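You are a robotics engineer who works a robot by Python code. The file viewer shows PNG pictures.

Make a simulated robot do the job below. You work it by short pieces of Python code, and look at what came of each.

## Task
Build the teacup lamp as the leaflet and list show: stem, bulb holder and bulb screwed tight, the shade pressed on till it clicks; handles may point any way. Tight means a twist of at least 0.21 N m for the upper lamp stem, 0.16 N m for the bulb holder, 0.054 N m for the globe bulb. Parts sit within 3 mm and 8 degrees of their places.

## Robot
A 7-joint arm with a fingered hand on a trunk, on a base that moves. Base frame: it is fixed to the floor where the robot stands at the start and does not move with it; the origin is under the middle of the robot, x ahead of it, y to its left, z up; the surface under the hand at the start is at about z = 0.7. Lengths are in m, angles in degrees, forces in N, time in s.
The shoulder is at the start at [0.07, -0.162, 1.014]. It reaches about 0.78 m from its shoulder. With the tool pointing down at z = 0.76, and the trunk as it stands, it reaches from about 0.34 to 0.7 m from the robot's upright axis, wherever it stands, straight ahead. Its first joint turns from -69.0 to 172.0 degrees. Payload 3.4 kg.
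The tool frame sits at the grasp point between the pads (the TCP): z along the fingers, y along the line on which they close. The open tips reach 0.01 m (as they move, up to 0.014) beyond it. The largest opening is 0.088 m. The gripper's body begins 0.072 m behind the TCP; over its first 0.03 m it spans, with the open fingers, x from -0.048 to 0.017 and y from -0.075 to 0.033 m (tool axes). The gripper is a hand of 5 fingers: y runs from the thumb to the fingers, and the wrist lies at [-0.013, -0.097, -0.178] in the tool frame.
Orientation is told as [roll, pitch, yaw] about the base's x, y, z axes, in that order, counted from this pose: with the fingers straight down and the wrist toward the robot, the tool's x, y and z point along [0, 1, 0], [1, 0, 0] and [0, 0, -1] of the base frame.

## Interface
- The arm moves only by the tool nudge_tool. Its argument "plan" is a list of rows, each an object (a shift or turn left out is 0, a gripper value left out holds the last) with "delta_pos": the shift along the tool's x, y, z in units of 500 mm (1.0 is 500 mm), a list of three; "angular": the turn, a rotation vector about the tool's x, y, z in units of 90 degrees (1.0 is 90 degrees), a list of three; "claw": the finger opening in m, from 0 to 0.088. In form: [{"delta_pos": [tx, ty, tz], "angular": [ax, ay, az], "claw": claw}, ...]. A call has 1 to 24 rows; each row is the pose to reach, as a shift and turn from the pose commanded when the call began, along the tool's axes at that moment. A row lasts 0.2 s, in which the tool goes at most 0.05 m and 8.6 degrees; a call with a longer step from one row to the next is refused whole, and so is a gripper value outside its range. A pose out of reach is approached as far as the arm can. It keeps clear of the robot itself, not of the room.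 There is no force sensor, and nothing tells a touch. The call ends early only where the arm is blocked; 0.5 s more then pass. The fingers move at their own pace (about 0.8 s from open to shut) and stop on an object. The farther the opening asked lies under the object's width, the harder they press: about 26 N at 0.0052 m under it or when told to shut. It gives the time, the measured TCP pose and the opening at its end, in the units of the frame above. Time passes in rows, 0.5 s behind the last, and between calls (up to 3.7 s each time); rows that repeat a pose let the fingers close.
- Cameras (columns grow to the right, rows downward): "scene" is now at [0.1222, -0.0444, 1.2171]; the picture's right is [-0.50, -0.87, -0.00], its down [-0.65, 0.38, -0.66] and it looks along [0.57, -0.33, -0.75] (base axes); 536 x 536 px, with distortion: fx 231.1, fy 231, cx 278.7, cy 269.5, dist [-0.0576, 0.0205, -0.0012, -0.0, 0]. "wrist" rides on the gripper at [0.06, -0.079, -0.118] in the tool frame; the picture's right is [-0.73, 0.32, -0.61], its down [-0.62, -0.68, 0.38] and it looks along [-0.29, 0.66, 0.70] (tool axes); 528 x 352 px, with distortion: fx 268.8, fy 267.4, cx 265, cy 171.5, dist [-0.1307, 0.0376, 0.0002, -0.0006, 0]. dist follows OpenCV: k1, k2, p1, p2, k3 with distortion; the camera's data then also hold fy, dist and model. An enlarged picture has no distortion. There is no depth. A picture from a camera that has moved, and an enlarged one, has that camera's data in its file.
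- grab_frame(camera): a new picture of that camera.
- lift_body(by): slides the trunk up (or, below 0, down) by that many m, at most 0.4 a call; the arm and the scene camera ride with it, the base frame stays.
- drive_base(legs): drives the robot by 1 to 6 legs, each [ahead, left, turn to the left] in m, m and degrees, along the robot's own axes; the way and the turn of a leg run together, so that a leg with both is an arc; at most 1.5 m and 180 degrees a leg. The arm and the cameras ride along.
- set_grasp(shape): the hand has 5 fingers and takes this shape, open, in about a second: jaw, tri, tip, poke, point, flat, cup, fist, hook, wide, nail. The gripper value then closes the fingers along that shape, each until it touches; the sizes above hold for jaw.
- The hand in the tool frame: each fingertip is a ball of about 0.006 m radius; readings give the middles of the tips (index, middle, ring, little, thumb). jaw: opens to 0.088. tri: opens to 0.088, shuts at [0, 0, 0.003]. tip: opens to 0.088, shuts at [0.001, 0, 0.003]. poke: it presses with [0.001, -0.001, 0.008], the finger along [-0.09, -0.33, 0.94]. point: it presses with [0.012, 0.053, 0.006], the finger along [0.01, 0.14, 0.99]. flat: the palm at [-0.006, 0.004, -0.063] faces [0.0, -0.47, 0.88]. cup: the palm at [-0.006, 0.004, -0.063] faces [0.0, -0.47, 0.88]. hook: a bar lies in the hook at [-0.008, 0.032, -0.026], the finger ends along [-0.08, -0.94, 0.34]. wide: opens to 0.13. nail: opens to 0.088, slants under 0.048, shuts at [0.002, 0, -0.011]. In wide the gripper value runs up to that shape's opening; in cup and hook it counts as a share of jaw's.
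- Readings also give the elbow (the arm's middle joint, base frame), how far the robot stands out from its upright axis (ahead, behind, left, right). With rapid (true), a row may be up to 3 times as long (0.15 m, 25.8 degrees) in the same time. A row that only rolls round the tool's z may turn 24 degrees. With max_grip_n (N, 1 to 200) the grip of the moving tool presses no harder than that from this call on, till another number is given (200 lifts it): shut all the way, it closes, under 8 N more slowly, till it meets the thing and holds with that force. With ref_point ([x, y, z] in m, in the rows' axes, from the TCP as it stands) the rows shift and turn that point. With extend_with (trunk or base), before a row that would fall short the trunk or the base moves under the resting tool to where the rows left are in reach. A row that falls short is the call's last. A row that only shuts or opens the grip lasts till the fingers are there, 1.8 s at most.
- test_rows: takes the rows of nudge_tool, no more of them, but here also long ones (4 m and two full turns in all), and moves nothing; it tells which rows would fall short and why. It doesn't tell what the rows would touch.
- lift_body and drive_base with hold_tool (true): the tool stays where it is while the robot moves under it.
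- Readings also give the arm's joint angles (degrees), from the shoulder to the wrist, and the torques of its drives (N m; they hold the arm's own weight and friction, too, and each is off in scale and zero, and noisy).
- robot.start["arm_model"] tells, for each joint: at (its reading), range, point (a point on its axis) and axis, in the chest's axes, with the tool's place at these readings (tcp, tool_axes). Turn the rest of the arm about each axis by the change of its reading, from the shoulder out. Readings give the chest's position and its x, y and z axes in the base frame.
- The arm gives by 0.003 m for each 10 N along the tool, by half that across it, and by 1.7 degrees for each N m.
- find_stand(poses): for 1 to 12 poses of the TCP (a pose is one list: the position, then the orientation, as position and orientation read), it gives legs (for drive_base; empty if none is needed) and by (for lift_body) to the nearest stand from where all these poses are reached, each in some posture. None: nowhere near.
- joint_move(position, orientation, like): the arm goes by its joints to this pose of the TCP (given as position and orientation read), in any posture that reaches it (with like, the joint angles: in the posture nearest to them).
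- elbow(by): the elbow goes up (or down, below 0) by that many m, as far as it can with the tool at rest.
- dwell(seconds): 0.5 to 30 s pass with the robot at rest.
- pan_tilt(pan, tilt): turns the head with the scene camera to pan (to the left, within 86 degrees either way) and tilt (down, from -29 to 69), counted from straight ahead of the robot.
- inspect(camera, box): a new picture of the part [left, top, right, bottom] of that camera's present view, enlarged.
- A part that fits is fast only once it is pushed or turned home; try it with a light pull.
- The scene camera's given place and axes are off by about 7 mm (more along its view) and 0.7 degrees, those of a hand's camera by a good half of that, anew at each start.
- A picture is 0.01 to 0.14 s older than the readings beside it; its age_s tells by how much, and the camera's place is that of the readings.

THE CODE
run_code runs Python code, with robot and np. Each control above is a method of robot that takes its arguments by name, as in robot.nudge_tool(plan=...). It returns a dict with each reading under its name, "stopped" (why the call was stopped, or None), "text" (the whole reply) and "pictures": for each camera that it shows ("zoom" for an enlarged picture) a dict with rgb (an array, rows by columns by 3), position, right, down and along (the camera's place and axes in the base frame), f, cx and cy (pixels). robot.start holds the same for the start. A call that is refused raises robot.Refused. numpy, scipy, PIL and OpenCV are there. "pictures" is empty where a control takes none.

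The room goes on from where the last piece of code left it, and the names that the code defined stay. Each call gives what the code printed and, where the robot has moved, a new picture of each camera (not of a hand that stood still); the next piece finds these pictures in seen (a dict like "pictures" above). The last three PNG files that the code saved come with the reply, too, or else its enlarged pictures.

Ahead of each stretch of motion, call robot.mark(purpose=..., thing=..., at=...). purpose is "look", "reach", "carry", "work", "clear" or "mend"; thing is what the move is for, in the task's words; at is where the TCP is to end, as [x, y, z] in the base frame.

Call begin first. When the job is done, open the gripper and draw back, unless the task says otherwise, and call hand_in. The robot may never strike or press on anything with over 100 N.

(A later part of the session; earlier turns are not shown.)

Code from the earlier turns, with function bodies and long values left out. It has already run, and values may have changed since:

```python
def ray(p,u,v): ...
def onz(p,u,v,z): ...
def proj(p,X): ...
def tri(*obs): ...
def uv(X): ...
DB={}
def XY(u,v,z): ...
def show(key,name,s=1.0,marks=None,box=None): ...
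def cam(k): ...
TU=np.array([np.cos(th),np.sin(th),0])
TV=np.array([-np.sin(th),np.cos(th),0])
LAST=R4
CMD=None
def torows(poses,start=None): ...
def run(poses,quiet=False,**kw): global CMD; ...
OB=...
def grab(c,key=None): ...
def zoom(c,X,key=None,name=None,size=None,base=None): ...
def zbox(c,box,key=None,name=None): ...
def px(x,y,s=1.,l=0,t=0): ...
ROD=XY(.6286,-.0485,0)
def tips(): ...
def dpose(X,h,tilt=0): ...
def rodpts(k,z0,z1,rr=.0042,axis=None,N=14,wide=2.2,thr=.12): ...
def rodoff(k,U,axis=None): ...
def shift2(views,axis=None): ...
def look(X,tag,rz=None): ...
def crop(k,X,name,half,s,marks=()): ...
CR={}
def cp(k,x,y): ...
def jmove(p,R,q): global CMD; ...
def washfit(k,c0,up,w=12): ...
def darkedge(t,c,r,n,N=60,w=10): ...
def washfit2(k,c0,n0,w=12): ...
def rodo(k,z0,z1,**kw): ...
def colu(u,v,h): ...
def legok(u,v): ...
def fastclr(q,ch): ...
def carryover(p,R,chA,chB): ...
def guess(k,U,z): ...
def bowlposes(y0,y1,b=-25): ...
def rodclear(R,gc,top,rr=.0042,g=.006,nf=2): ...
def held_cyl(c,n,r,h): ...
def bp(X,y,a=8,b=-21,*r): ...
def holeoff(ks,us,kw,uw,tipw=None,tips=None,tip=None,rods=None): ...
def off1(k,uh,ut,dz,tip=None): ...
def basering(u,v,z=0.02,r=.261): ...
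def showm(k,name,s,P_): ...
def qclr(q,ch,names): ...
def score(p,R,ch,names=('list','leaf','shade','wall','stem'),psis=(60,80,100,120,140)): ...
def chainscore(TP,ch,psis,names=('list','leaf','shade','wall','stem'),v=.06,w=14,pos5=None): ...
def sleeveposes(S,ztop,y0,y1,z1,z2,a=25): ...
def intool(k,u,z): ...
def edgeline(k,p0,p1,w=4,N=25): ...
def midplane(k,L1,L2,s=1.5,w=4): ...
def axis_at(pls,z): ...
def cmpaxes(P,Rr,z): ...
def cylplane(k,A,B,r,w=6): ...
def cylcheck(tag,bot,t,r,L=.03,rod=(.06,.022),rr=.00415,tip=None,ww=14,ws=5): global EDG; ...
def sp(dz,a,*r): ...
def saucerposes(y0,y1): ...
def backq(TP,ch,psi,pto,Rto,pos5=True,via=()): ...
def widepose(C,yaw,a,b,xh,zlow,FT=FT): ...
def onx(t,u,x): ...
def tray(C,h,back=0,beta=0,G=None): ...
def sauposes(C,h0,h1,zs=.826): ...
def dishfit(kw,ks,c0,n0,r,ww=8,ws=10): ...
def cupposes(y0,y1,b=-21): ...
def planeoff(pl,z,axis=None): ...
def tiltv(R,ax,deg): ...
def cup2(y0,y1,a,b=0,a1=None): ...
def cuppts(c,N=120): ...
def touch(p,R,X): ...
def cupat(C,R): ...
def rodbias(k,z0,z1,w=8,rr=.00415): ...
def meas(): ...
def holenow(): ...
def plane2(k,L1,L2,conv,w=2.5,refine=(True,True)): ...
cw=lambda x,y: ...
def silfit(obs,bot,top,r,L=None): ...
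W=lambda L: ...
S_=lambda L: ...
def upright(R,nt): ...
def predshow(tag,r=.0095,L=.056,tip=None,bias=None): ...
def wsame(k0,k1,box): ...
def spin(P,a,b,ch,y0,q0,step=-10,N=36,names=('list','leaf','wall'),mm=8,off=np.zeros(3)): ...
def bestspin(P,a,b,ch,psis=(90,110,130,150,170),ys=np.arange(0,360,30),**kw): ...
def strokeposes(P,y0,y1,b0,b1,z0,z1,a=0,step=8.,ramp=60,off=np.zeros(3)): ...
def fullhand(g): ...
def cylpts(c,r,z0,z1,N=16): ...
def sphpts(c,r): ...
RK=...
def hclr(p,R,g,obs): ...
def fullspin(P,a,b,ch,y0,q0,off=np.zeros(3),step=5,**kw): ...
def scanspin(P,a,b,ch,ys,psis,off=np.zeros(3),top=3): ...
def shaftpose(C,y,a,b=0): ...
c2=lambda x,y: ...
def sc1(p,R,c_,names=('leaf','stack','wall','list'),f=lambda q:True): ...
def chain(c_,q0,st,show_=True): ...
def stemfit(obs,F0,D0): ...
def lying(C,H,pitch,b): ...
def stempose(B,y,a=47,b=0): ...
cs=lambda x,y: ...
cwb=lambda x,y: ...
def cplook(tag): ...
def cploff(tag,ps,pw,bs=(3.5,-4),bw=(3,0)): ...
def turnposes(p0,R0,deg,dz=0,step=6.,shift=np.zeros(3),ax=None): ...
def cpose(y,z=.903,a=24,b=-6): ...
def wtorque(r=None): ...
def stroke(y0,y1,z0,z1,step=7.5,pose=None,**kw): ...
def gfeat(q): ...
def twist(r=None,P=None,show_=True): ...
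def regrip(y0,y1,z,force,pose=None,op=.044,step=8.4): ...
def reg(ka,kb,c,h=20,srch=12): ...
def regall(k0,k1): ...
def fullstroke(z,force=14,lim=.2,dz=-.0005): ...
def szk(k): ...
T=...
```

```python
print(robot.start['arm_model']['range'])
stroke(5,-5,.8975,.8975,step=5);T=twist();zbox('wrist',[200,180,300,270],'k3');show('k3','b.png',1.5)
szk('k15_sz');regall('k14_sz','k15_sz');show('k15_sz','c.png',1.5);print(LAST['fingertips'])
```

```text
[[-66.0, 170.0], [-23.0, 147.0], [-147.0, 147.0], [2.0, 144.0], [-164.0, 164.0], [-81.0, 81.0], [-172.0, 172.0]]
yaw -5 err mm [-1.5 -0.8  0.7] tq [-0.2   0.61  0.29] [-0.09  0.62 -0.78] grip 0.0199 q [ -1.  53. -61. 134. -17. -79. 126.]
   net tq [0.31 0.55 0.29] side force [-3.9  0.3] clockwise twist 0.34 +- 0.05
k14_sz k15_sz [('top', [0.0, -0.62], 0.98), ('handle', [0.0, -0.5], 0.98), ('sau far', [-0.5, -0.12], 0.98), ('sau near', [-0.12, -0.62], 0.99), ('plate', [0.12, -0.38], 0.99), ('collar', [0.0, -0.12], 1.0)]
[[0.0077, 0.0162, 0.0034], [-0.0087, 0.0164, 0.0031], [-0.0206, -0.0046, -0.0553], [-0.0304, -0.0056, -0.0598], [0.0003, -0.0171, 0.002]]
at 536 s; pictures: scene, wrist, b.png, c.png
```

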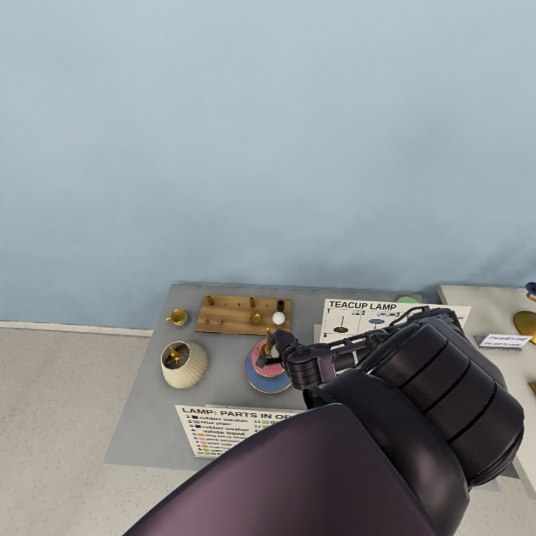

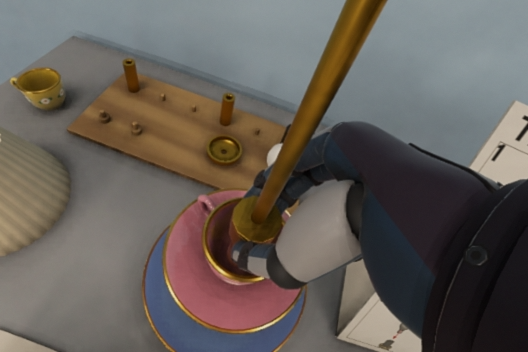

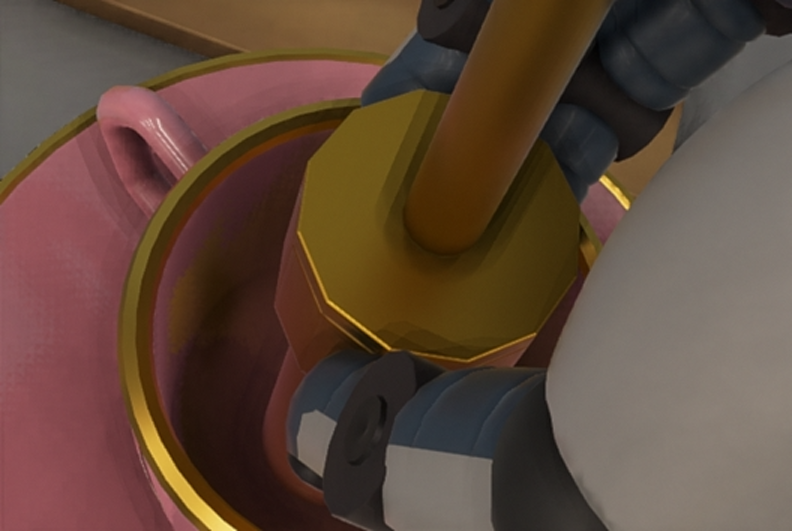

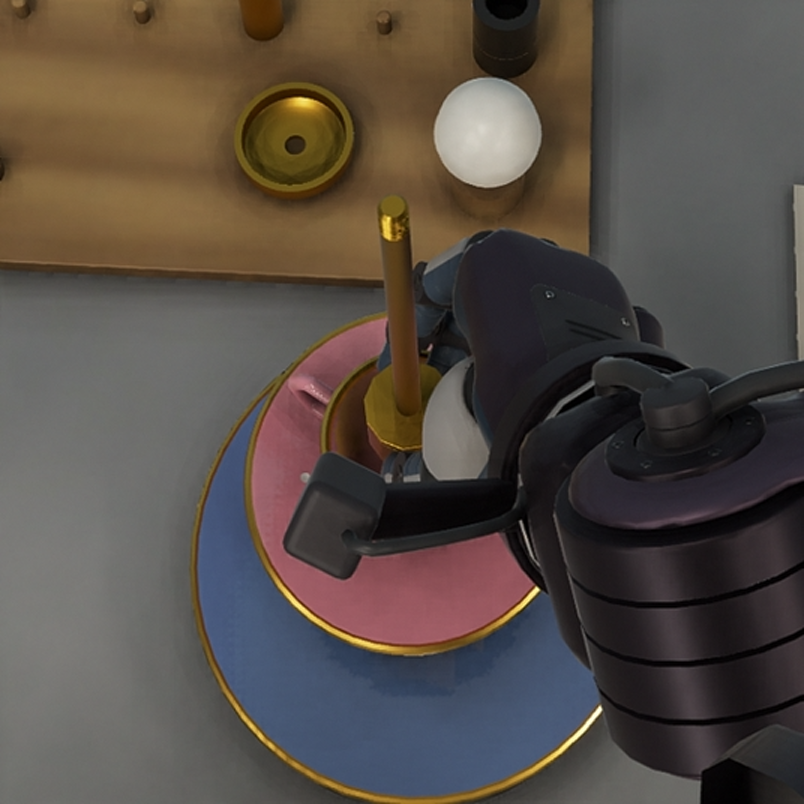

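```python
run([(CMD[0],CMD[1],.044)],max_grip_n=200,quiet=True);print('open');twist()
zbox('wrist',[200,180,300,270],'k4');show('k4','a.png',1.5)
T0=LAST['joint torques']
```

```text
open
   net tq [ 0.05  0.03 -0.05] side force [-0.   0.3] clockwise twist -0.06 +- 0.05
at 538 s; pictures: scene, wrist, a.png
```

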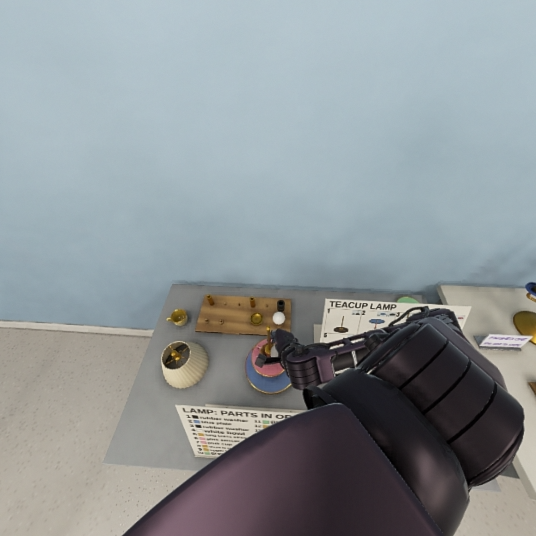

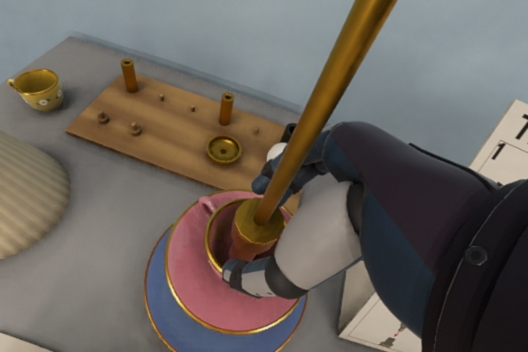

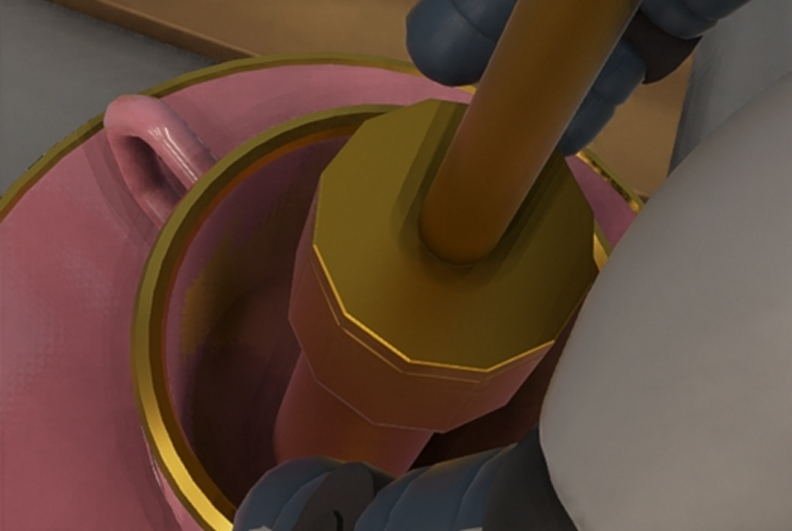

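```python
print({k:(v.shape,uv(v.min(0)).round(2).tolist()) for k,v in OB.items()})
zoom('scene',XY(.8812,-.5945,.71),'gs1',size=130);show('gs1','a.png',1.5)
```

```text
{'list': ((392, 3), [0.38, -0.22, 0.69]), 'leaf': ((968, 3), [0.62, -0.67, 0.7]), 'shade': ((156, 3), [0.58, 0.15, 0.7]), 'lamp': ((64, 3), [0.63, -0.06, 0.72]), 'wall': ((800, 3), [0.98, -0.7, 0.7]), 'gcup': ((80, 3), [0.46, -0.31, 0.7]), 'lbase': ((32, 3), [0.58, -0.14, 0.7]), 'ysau': ((32, 3), [0.48, -0.67, 0.7]), 'prop': ((256, 3), [0.39, -0.16, 0.7]), 'plate': ((48, 3), [0.58, -0.16, 0.75]), 'sl': ((40, 3), [0.86, 0.03, 0.71]), 'ycup': ((80, 3), [0.75, 0.26, 0.7]), 'bulb': ((176, 3), [0.79, -0.11, 0.71]), 'gsau': ((32, 3), [0.85, -0.67, 0.7]), 'bowl': ((96, 3), [0.6, -0.1, 0.74]), 'psau': ((72, 3), [0.59, -0.12, 0.83]), 'pcup': ((56, 3), [0.61, -0.09, 0.86]), 'stack': ((336, 3), [0.58, -0.16, 0.72]), 'stem': ((174, 3), [0.63, -0.05, 0.92])}
at 538 s; pictures: a.png
```

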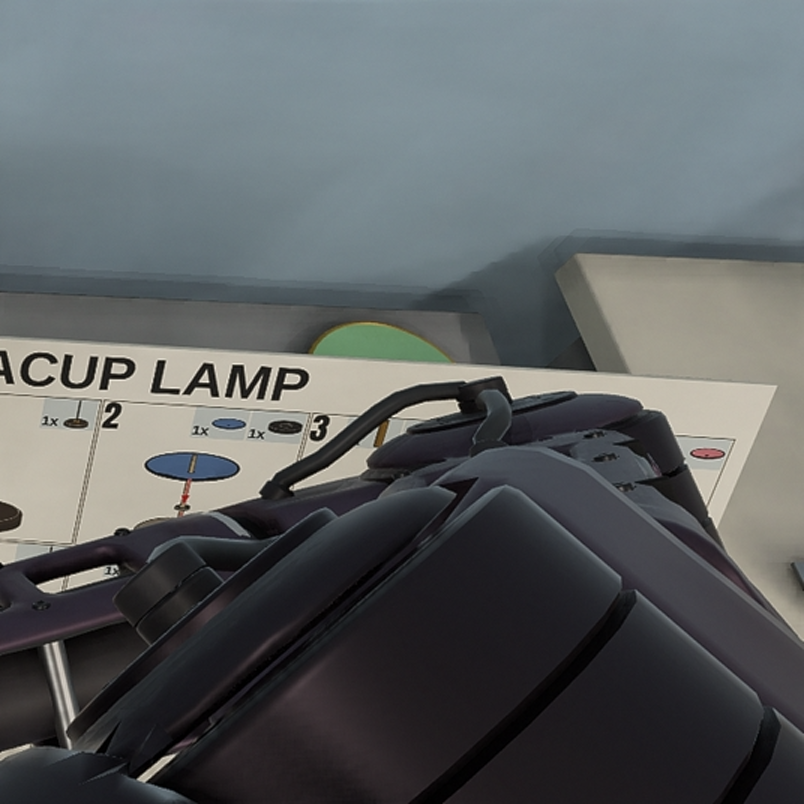

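```python
seenpos=[]
for k,d in DB.items():
    if not isinstance(d,dict) or 'rgb' not in d: continue
    try:
        c_=cam(k);pp=[proj(c_,XY(u,-.73,.7)) for u in (.4,.65,.9)]
    except Exception as e: continue
    H,W=d['rgb'].shape[:2]
    ins=[bool(0<x<W and 0<y<H) for x,y in pp]
    if sum(ins)>=1 and (XY(.8,-.73,.7)-np.array(d['position']))@np.array(d['along'])>0: print(k,d.get('cam'),d.get('stand'),uv(np.array(d['position'])).round(2),round(d['f']),ins,end=' | ')
```

```text
S0 scene None [ 0.13 -0.    1.22] 231 [True, True, True] | S1 scene None [ 0.13 -0.    1.52] 231 [True, True, True] | S3 scene None [ 0.1  -0.06  1.53] 231 [True, True, True] | S4 scene None [0.12 0.02 1.51] 231 [True, True, True] | W0 wrist None [ 0.41 -0.18  1.09] 269 [False, False, True] | W1 wrist None [ 0.41 -0.18  1.39] 269 [False, False, True] | W4 wrist None [ 0.41 -0.18  1.39] 269 [False, False, True] | W6 wrist 1 [ 0.73 -0.03  1.22] 269 [False, False, True] | w6_right wrist 1 [ 0.73 -0.03  1.22] 1055 [False, False, True] | W19 wrist 1 [0.64 0.14 0.95] 269 [False, False, True] | S25 scene 1 [0.26 0.1  1.47] 231 [False, False, True] | S28 scene 1 [0.26 0.1  1.47] 231 [False, False, True] | S31 scene 2 [ 0.2  -0.18  1.47] 231 [True, True, True] | S39 scene 2 [ 0.2  -0.18  1.47] 231 [True, True, True] | S40 scene 2 [ 0.2  -0.18  1.47] 231 [True, True, True] | s40 scene 2 [ 0.2  -0.18  1.47] 993 [False, True, False] | S41 scene 2 [ 0.2  -0.19  1.47] 231 [True, True, True] | s41 scene 2 [ 0.2  -0.19  1.47] 993 [False, True, False] | S42 scene 2 [ 0.2  -0.19  1.47] 231 [True, True, True] | s42 scene 2 [ 0.2  -0.19  1.47] 993 [False, True, False] | cur_s scene 2 [ 0.2  -0.19  1.47] 231 [True, True, True] | pl_s scene 2 [ 0.2  -0.19  1.47] 231 [True, True, True] | d_w wrist 6 [0.3  0.3  0.91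] 269 [False, False, True] | d_s scene 6 [0.1  0.19 1.46] 231 [True, True, True] | e_s scene 7 [-0.02  0.22  1.47] 231 [True, True, True] | g_s scene 8 [ 0.27 -0.2   1.46] 231 [True, True, True] | r_s scene 8 [ 0.27 -0.2   1.47] 231 [True, True, True] | w_s scene 3 [0.33 0.12 1.47] 231 [False, True, True] | b_s scene 4 [ 0.43 -0.19  1.46] 231 [True, True, True] | s_s scene 5 [ 0.36 -0.04  1.46] 231 [False, True, True] | p_s scene 6 [0.1  0.19 1.47] 231 [True, True, True] | c0_s scene 8 [ 0.27 -0.2   1.47] 231 [True, True, True] | pc1_s scene 9 [ 0.42 -0.15  1.46] 231 [True, True, True] | pc6_s scene 9 [ 0.42 -0.15  1.46] 231 [True, True, True] | pc7_s scene 9 [ 0.42 -0.15  1.46] 231 [True, True, True] | pc8_s scene 9 [ 0.42 -0.15  1.46] 231 [True, True, True] | pc9_s scene 9 [ 0.42 -0.15  1.46] 231 [True, True, True] | pc10_s scene 9 [ 0.42 -0.15  1.46] 231 [True, True, True] | s1_s scene 9 [ 0.42 -0.15  1.46] 231 [True, True, True] | s3_s scene 9 [ 0.42 -0.15  1.46] 231 [True, True, True] | s4_s scene 9 [ 0.42 -0.15  1.46] 231 [True, True, True] | s5_s scene 9 [ 0.42 -0.15  1.46] 231 [True, True, True] | s6_s scene 9 [ 0.42 -0.15  1.46] 231 [True, True, True] | st1_s scene 9 [ 0.42 -0.15  1.46] 231 [True, True, True] | st3_s scene 9 [ 0.42 -0.15  1.46] 231 [True, True, True] | st4_s scene 9 [ 0.42 -0.15  1.46] 231 [True, True, True] | st5_s scene 9 [ 0.42 -0.15  1.46] 231 [True, True, True] | dr_s scene 9 [ 0.42 -0.15  1.46] 231 [True, True, True] | r1_s scene 10 [ 0.42 -0.08  1.46] 231 [True, True, True] | r2_s scene 10 [ 0.42 -0.08  1.46] 231 [True, True, True] | r3_s scene 10 [ 0.42 -0.08  1.46] 231 [True, True, True] | r4_s scene 10 [ 0.42 -0.08  1.46] 231 [True, True, True] | r5_s scene 10 [ 0.42 -0.08  1.46] 231 [True, True, True] | r6_s scene 10 [ 0.42 -0.08  1.46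] 231 [True, True, True] | r7_s scene 10 [ 0.42 -0.08  1.46] 231 [True, True, True] | r8_s scene 10 [ 0.42 -0.08  1.46] 231 [True, True, True] | r9_s scene 10 [ 0.42 -0.08  1.46] 231 [True, True, True] | r10_s scene 10 [ 0.42 -0.08  1.46] 231 [True, True, True] | r11_s scene 10 [ 0.42 -0.08  1.46] 231 [True, True, True] | r12_s scene 10 [ 0.42 -0.08  1.46] 231 [True, True, True] | r13_s scene 10 [ 0.42 -0.08  1.46] 231 [True, True, True] | r14_s scene 10 [ 0.42 -0.08  1.46] 231 [True, True, True] | r15_s scene 10 [ 0.42 -0.08  1.46] 231 [True, True, True] | r16_s scene 10 [ 0.42 -0.08  1.52] 231 [True, True, True] | k1_s scene 10 [ 0.42 -0.08  1.52] 231 [True, True, True] | k2_s scene 10 [ 0.42 -0.08  1.52] 231 [True, True, True] | k9_s scene 10 [ 0.42 -0.08  1.52] 231 [True, True, True] | k10_s scene 10 [ 0.42 -0.08  1.52] 231 [True, True, True] | k11_s scene 10 [ 0.42 -0.08  1.52] 231 [True, True, True] | k12_s scene 10 [ 0.42 -0.08  1.52] 231 [True, True, True] | gs1 scene 10 [ 0.42 -0.08  1.52] 901 [False, True, True] |
at 538 s; pictures: none, as the robot has not moved
```

```python
for k,n in (('S3','a.png'),('b_s','b.png'),('S4','c.png')): crop(k,XY(.68,-.78,.7),n,100,5)
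```

```text
S3 crop (5, 166, 177)
b_s crop (5, 336, 256)
S4 crop (5, 336, 187)
at 538 s; pictures: a.png, b.png, c.png
```

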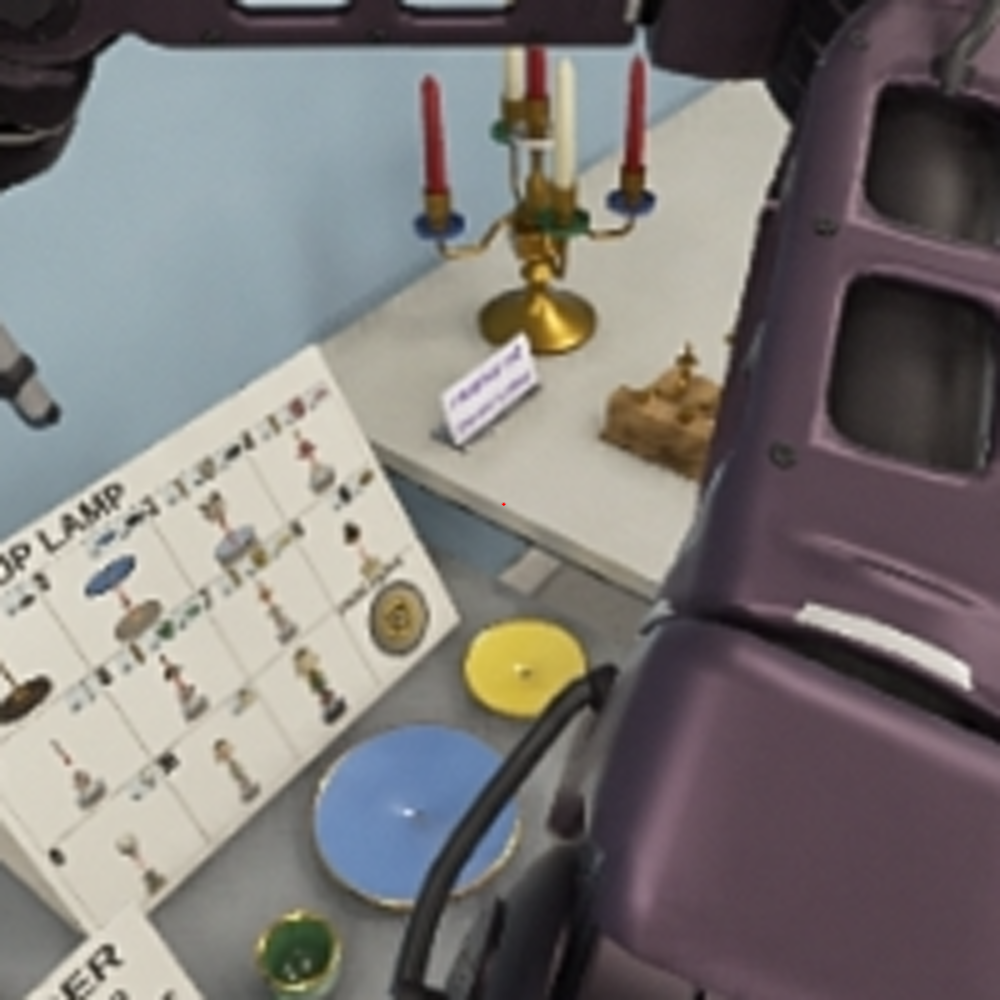

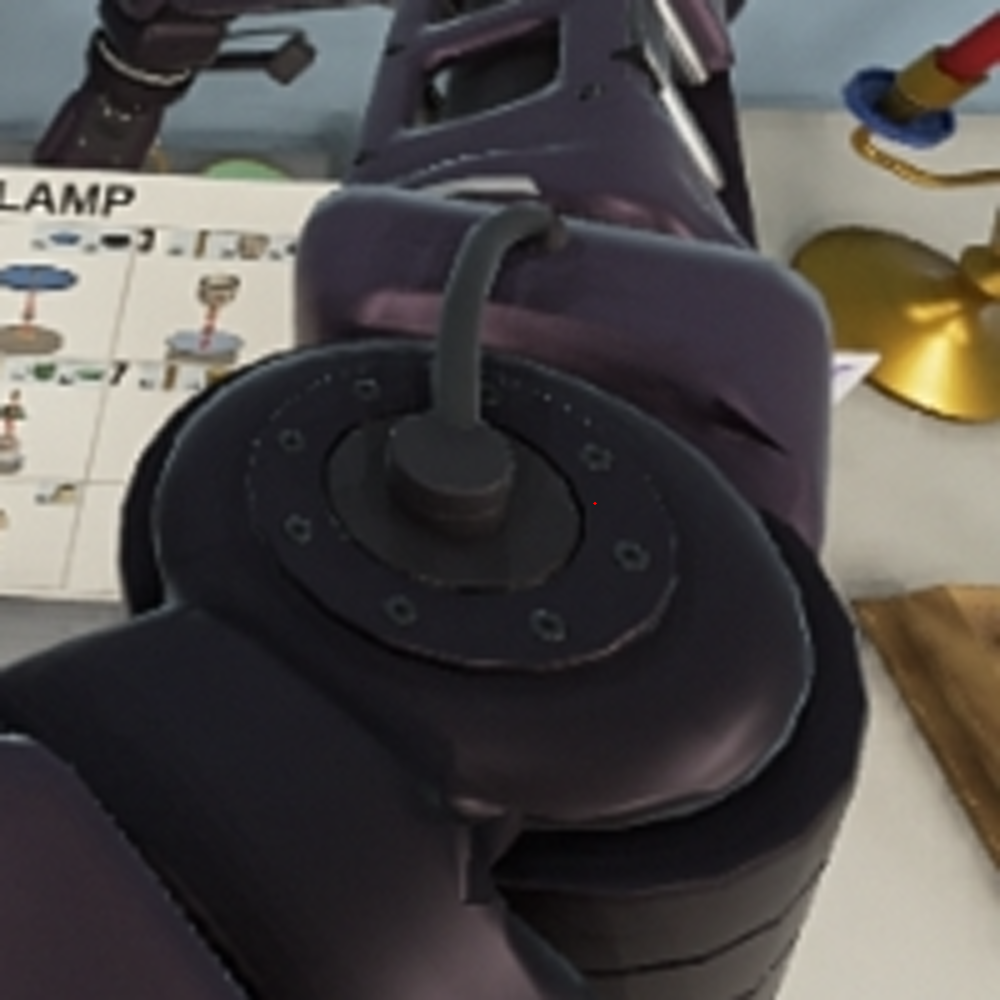

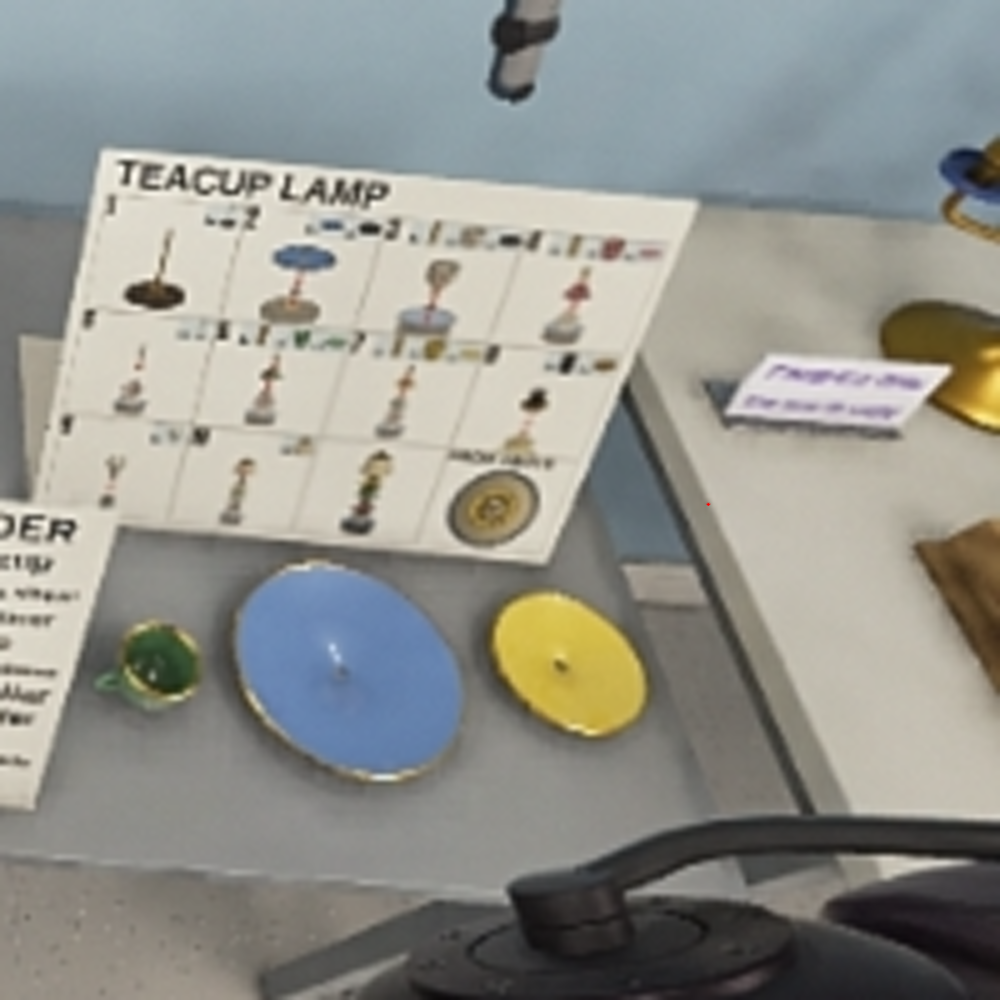

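```python
def onu(c_,x,y,u0):
    o,d=ray(c_,x,y);return uv(o+d*(u0-o@TU)/(d@TU))
c_=cam('gs1')
for n,(x,y) in dict(top=(576,255),bot=(555,272),ours=(483,318),oursedge=(500,363),nb_edge=(625,372)).items():
    print(n,[onu(c_,*px(x,y,1.5),u0).round(3) for u0 in (.95,.96,.97)],uv(onz(c_,*px(x,y,1.5),.6995)).round(3))
# sign corners
CR['S3']=(5,166,177);CR['S4']=(5,336,187)
print(tri((cam('S3'),*cp('S3',457,447)),(cam('S4'),*cp('S4',724,416))))
for z in (.70,.72,.74,.76):
    print(z,'S4 edge',[uv(onz(cam('S4'),*cp('S4',x,y),z)).round(3) for x,y in ((645,355),(845,815))],'S3 edge',[uv(onz(cam('S3'),*cp('S3',x,y),z)).round(3) for x,y in ((380,442),(660,585))],'gs1',[uv(onz(c_,*px(x,y,1.5),z)).round(3) for x,y in ((576,255),(625,372))])
print('ours',[uv(onz(cam('S4'),*cp('S4',x,y),.6995)).round(3) for x,y in ((622,565),(712,815))])
grab('scene','gs_s');show('gs_s','a.png',4,box=(336,250,536,500))
```

```text
top [array([ 0.95 , -0.698,  0.79 ]), array([ 0.96 , -0.709,  0.776]), array([ 0.97 , -0.721,  0.762])] [ 1.015 -0.772  0.7  ]
bot [array([ 0.95 , -0.695,  0.769]), array([ 0.96 , -0.707,  0.755]), array([ 0.97 , -0.718,  0.74 ])] [ 0.998 -0.751  0.7  ]
ours [array([ 0.95 , -0.678,  0.708]), array([ 0.96 , -0.69 ,  0.692]), array([ 0.97 , -0.701,  0.677])] [ 0.955 -0.684  0.7  ]
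oursedge [array([ 0.95 , -0.721,  0.647]), array([ 0.96 , -0.733,  0.631]), array([ 0.97 , -0.745,  0.614])] [ 0.919 -0.684  0.699]
nb_edge [array([ 0.95 , -0.815,  0.643]), array([ 0.96 , -0.829,  0.626]), array([ 0.97 , -0.843,  0.609])] [ 0.916 -0.769  0.7  ]
(array([ 0.4281, -0.9505,  0.7756]), [0.0017, 0.0017])
0.7 S4 edge [array([ 0.841, -0.785,  0.7  ]), array([ 0.418, -0.776,  0.7  ])] S3 edge [array([ 0.86 , -0.781,  0.7  ]), array([ 0.478, -0.775,  0.7  ])] gs1 [array([ 1.014, -0.772,  0.7  ]), array([ 0.916, -0.768,  0.7  ])]
0.72 S4 edge [array([ 0.824, -0.765,  0.72 ]), array([ 0.41 , -0.757,  0.72 ])] S3 edge [array([ 0.842, -0.764,  0.72 ]), array([ 0.469, -0.758,  0.72 ])] gs1 [array([ 1.   , -0.755,  0.72 ]), array([ 0.904, -0.752,  0.72 ])]
0.74 S4 edge [array([ 0.806, -0.746,  0.74 ]), array([ 0.403, -0.738,  0.74 ])] S3 edge [array([ 0.824, -0.747,  0.74 ]), array([ 0.459, -0.741,  0.74 ])] gs1 [array([ 0.986, -0.739,  0.74 ]), array([ 0.892, -0.735,  0.74 ])]
0.76 S4 edge [array([ 0.789, -0.726,  0.76 ]), array([ 0.396, -0.719,  0.76 ])] S3 edge [array([ 0.806, -0.73 ,  0.76 ]), array([ 0.45 , -0.724,  0.76 ])] gs1 [array([ 0.971, -0.722,  0.76 ]), array([ 0.88 , -0.719,  0.76 ])]
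ours [array([ 0.613, -0.684,  0.7  ]), array([ 0.41 , -0.679,  0.7  ])]
at 538 s; pictures: a.png
```

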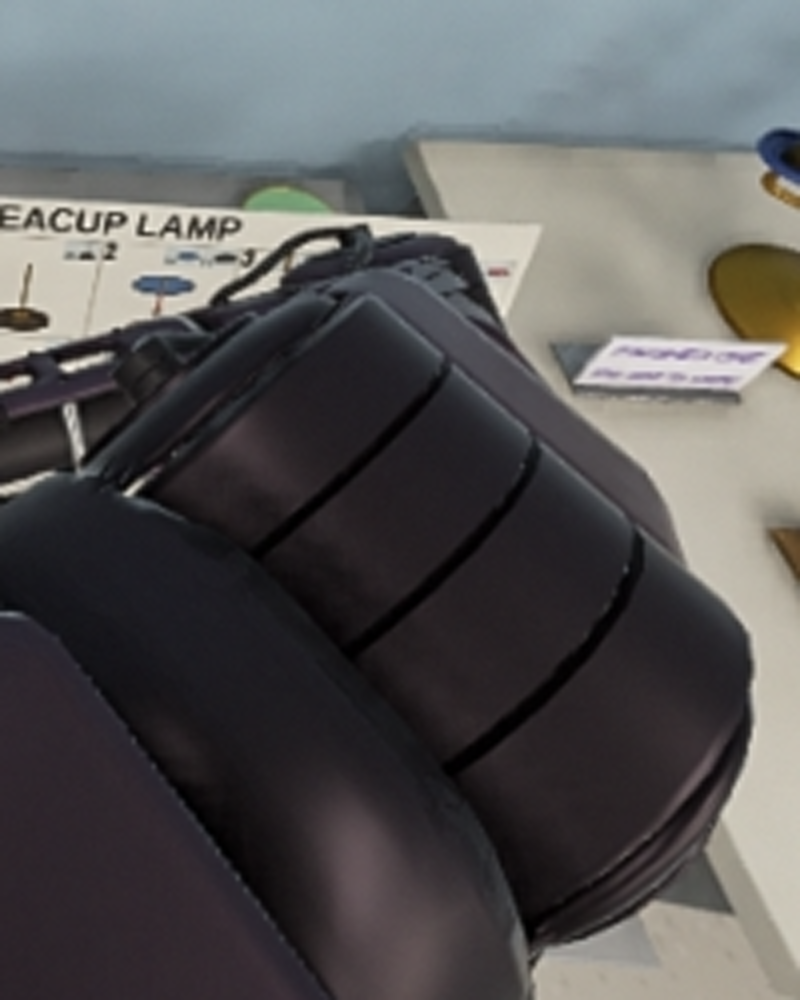

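```python
import linecache
ks=list(linecache.cache.keys());print(len(ks),ks[:3],ks[-3:])
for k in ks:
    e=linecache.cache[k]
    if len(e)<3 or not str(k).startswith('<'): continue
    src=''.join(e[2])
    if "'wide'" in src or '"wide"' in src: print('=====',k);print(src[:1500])
```

```text
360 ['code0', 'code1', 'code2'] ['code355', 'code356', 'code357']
at 538 s; pictures: none, as the robot has not moved
```

```python
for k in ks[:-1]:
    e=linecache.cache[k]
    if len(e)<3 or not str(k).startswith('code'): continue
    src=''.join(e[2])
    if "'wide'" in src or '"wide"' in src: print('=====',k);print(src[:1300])
print([k for k in DB if 'wide' in k.lower()])
```

```text
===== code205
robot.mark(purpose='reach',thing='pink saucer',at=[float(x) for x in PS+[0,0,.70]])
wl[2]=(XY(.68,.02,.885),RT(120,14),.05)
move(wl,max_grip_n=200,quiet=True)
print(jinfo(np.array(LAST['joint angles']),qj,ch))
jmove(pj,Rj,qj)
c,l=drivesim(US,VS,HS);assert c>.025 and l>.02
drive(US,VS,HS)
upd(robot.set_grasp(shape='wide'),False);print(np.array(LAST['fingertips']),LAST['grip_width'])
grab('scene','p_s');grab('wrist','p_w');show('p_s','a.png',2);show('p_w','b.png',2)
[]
at 538 s; pictures: none, as the robot has not moved
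```

```python
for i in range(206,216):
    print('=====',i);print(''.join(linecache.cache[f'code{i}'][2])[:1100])
show('p_w','a.png',2)
```

```text
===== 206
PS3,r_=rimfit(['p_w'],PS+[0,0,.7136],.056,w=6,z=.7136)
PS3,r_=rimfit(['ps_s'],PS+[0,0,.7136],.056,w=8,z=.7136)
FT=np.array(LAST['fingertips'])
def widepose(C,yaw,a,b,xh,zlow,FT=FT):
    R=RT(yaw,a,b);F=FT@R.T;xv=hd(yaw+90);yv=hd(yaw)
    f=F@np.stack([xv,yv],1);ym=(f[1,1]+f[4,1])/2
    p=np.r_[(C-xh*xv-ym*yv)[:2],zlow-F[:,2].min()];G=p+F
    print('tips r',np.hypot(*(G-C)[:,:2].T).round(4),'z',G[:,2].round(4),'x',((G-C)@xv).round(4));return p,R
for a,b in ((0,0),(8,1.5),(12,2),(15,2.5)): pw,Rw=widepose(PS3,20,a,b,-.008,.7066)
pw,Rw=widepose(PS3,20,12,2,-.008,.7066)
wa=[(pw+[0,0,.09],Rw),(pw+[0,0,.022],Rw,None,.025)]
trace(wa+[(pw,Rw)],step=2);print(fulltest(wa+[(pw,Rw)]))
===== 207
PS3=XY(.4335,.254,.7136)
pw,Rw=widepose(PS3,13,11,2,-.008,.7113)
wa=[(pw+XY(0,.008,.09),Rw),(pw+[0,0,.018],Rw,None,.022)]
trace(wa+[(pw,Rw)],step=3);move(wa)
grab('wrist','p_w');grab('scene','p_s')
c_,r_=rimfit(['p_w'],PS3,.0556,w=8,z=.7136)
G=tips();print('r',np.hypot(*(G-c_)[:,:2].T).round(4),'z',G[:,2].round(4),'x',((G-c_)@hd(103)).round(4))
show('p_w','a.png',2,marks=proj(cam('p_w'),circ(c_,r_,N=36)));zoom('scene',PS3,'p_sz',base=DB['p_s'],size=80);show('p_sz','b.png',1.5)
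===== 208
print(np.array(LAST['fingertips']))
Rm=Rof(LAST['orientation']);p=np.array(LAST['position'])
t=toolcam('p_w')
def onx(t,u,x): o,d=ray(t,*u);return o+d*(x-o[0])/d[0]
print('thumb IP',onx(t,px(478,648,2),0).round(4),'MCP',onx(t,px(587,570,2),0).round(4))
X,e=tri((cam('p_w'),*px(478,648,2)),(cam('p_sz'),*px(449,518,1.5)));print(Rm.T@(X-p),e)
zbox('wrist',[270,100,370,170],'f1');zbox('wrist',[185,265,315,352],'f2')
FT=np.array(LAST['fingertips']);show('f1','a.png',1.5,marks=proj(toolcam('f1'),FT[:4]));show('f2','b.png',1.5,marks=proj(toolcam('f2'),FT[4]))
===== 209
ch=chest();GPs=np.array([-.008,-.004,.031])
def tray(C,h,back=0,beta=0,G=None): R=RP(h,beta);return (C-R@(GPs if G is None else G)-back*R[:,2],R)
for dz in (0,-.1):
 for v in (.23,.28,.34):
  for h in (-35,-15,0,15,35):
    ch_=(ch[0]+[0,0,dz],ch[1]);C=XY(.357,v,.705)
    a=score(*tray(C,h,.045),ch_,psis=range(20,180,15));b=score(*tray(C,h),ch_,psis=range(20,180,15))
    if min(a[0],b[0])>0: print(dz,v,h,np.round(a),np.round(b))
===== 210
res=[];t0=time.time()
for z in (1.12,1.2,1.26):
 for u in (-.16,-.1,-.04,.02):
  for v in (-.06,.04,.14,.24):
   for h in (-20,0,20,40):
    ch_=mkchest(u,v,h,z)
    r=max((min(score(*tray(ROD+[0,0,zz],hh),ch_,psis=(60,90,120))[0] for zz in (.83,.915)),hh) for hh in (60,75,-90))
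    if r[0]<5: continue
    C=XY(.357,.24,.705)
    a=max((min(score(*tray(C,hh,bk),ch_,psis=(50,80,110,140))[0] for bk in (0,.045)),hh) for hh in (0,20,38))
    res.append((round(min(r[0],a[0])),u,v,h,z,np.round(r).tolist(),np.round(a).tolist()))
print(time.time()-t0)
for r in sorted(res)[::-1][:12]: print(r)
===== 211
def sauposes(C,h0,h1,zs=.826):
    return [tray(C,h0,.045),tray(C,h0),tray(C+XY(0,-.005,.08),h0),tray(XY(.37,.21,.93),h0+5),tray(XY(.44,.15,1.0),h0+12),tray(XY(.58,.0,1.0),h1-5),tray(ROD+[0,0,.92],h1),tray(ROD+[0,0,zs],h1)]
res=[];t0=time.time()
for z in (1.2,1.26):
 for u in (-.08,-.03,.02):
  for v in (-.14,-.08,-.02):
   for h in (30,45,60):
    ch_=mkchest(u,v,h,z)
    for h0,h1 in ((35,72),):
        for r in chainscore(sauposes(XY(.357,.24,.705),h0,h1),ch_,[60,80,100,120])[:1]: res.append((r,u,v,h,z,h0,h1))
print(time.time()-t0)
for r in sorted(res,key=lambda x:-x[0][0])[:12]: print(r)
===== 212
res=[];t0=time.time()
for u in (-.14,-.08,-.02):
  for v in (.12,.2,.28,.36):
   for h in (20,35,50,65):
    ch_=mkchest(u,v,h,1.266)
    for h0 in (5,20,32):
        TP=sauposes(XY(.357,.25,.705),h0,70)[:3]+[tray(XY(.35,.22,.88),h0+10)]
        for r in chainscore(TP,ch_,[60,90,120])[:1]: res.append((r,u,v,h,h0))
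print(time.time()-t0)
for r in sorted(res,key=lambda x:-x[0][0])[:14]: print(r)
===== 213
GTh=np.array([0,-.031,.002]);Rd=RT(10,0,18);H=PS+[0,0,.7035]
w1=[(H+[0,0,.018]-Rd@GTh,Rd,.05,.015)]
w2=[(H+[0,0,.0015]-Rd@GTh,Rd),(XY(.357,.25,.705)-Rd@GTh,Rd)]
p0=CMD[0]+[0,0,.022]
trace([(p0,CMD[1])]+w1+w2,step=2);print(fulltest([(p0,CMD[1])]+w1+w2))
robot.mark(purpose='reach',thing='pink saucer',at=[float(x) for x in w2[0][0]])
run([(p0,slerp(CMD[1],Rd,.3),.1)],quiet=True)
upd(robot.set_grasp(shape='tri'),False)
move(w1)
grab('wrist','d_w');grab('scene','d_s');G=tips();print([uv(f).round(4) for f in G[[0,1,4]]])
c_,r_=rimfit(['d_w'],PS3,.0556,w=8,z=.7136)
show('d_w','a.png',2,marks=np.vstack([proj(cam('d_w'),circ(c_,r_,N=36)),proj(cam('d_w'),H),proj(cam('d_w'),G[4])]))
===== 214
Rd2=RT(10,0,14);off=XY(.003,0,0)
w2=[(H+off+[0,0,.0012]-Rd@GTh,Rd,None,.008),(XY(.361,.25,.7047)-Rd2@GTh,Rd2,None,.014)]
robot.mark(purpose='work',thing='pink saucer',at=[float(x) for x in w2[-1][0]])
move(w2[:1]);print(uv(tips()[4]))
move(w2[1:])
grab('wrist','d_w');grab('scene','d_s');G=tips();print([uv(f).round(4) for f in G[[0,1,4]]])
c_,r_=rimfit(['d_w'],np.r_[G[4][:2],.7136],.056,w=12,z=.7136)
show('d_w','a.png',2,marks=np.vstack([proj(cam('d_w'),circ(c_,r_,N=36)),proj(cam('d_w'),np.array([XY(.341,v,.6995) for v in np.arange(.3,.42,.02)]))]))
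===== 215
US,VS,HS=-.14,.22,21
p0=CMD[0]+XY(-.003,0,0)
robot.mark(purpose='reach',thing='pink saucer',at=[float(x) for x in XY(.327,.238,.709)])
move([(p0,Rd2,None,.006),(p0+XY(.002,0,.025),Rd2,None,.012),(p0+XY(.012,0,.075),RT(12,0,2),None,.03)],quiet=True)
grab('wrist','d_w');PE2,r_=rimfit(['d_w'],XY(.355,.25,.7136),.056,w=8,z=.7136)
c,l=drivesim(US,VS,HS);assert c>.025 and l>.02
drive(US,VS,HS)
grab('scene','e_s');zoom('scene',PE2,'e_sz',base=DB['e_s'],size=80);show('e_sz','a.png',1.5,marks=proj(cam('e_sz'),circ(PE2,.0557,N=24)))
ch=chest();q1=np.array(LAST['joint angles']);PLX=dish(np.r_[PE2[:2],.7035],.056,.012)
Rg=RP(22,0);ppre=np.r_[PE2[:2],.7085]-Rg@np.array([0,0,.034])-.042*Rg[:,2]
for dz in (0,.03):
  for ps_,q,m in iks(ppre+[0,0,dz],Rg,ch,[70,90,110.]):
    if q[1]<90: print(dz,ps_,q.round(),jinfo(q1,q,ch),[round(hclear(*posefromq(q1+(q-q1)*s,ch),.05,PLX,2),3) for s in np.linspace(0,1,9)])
at 538 s; pictures: a.png
```

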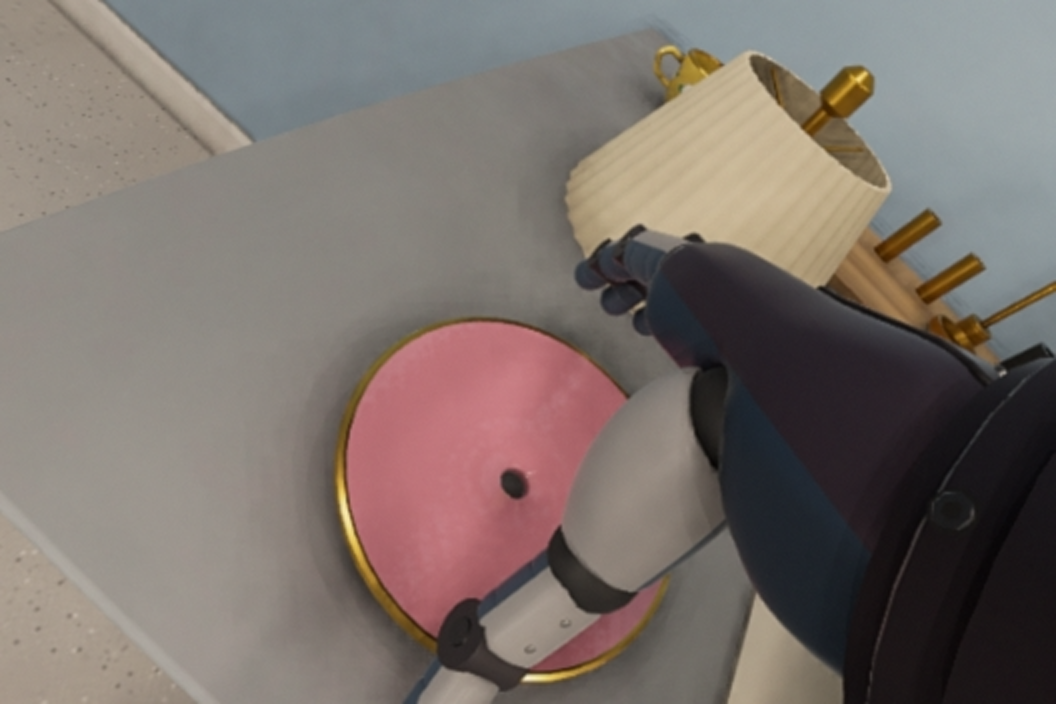

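```python
X=XY(.88,-.25,.70)
for k,d in DB.items():
    if not isinstance(d,dict) or 'rgb' not in d or d.get('cam')!='wrist': continue
    c_=cam(k);x,y=proj(c_,X);H,W=d['rgb'].shape[:2]
    if 0<x<W and 0<y<H and (X-np.array(d['position']))@np.array(d['along'])>0 and np.linalg.norm(X-d['position'])<.45 and d['f']<400: print(k,uv(np.array(d['position'])).round(2),int(x),int(y),end=' | ')
show('pc1_w','a.png',2)
```

```text
b_w [ 0.87 -0.5   0.89] 433 244 | pc1_w [ 0.84 -0.34  1.14] 172 164 | pc2_w [ 0.84 -0.4   0.91] 264 198 | pc3_w [ 0.84 -0.4   0.86] 302 187 | pc4_w [ 0.84 -0.4   0.86] 305 187 | pc5_w [ 0.84 -0.4   0.93] 257 196 |
at 538 s; pictures: a.png
```

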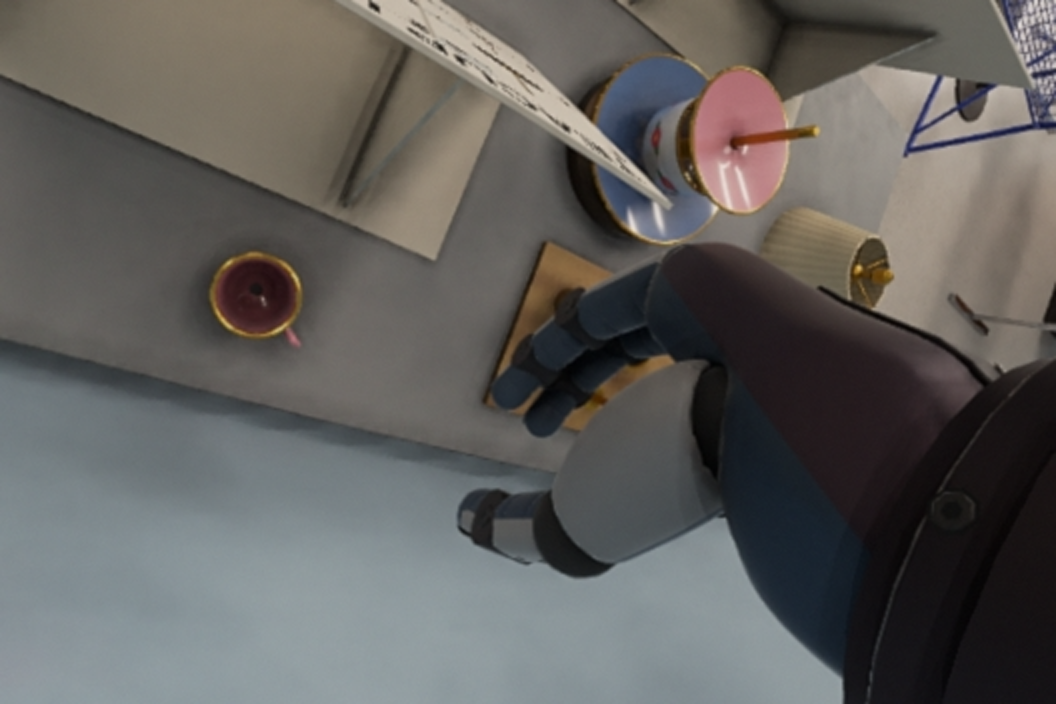

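```python
c_=cam('pc1_w')
for n,(x,y) in dict(footcorner=(436,261),footmid=(0,77),footleft=(500,105),propfoot=(343,205),propfront=(408,48),rackc=(546,242),rackb=(485,404),back1=(0,340),back2=(300,412),back3=(550,471)).items():
    print(n,uv(onz(c_,*cw(x,y),.7095 if n.startswith('rack') else .701 if 'back' not in n else .6995)).round(4))
print('top corner',uv(onz(c_,*cw(670,207),.963)))
show('b_w','a.png',2);show('pc3_w','b.png',2);show('pc2_w','c.png',2)
print(uv(OB['leaf'].min(0)),[ (f(OB['leaf']@TU),f(OB['leaf']@TV)) for f in (np.min,np.max)] if 'TV' in globals() else '')
print([(k,np.array([uv(x) for x in OB[k]]).min(0).round(3).tolist(),np.array([uv(x) for x in OB[k]]).max(0).round(3).tolist()) for k in ('leaf','prop','stem','stack','bulb','lbase','wall')])
print([(k,np.array([uv(x) for x in RK[k]]).min(0).round(3).tolist(),np.array([uv(x) for x in RK[k]]).max(0).round(3).tolist()) for k in RK])
```

```text
footcorner [ 0.8011 -0.1997  0.701 ]
footmid [ 0.799  -0.5068  0.701 ]
footleft [ 0.6547 -0.1981  0.701 ]
propfoot [ 0.7887 -0.2865  0.701 ]
propfront [ 0.653  -0.2864  0.701 ]
rackc [ 0.7464 -0.1122  0.7095]
rackb [ 0.9052 -0.1109  0.7095]
back1 [ 0.9596 -0.4641  0.6995]
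back2 [ 0.9559 -0.2616  0.6995]
back3 [ 0.9558 -0.0058  0.6995]
top corner [ 0.7596 -0.1991  0.963 ]
[ 0.623  -0.6737  0.7   ] [(np.float64(0.6059999999999999), np.float64(-0.6250000000000001)), (np.float64(0.7620000000000001), np.float64(-0.19999999999999993))]
[('leaf', [0.606, -0.625, 0.7], [0.762, -0.2, 0.963]), ('prop', [0.38, -0.125, 0.7], [0.5, 0.09, 0.86]), ('stem', [0.625, -0.052, 0.915], [0.632, -0.045, 1.055]), ('stack', [0.542, -0.135, 0.72], [0.715, 0.038, 0.9]), ('bulb', [0.771, -0.087, 0.71], [0.875, -0.043, 0.785]), ('lbase', [0.556, -0.121, 0.7], [0.701, 0.024, 0.722]), ('wall', [0.98, -0.7, 0.7], [0.98, 0.5, 1.4])]
[('holder', [0.844, -0.084, 0.71], [0.874, -0.055, 0.757]), ('bulb', [0.77, -0.087, 0.74], [0.815, -0.043, 0.784]), ('sl', [0.857, 0.033, 0.71], [0.876, 0.052, 0.766]), ('col', [0.779, -0.006, 0.71], [0.833, 0.048, 0.722]), ('pegs', [0.777, -0.017, 0.71], [0.869, 0.218, 0.73]), ('stand', [0.778, -0.079, 0.71], [0.808, -0.05, 0.735]), ('sl3', [0.857, 0.201, 0.71], [0.876, 0.22, 0.766]), ('stack', [0.542, -0.135, 0.72], [0.715, 0.038, 0.9]), ('shade', [0.547, 0.172, 0.698], [0.707, 0.331, 0.826])]
at 538 s; pictures: a.png, b.png, c.png
```

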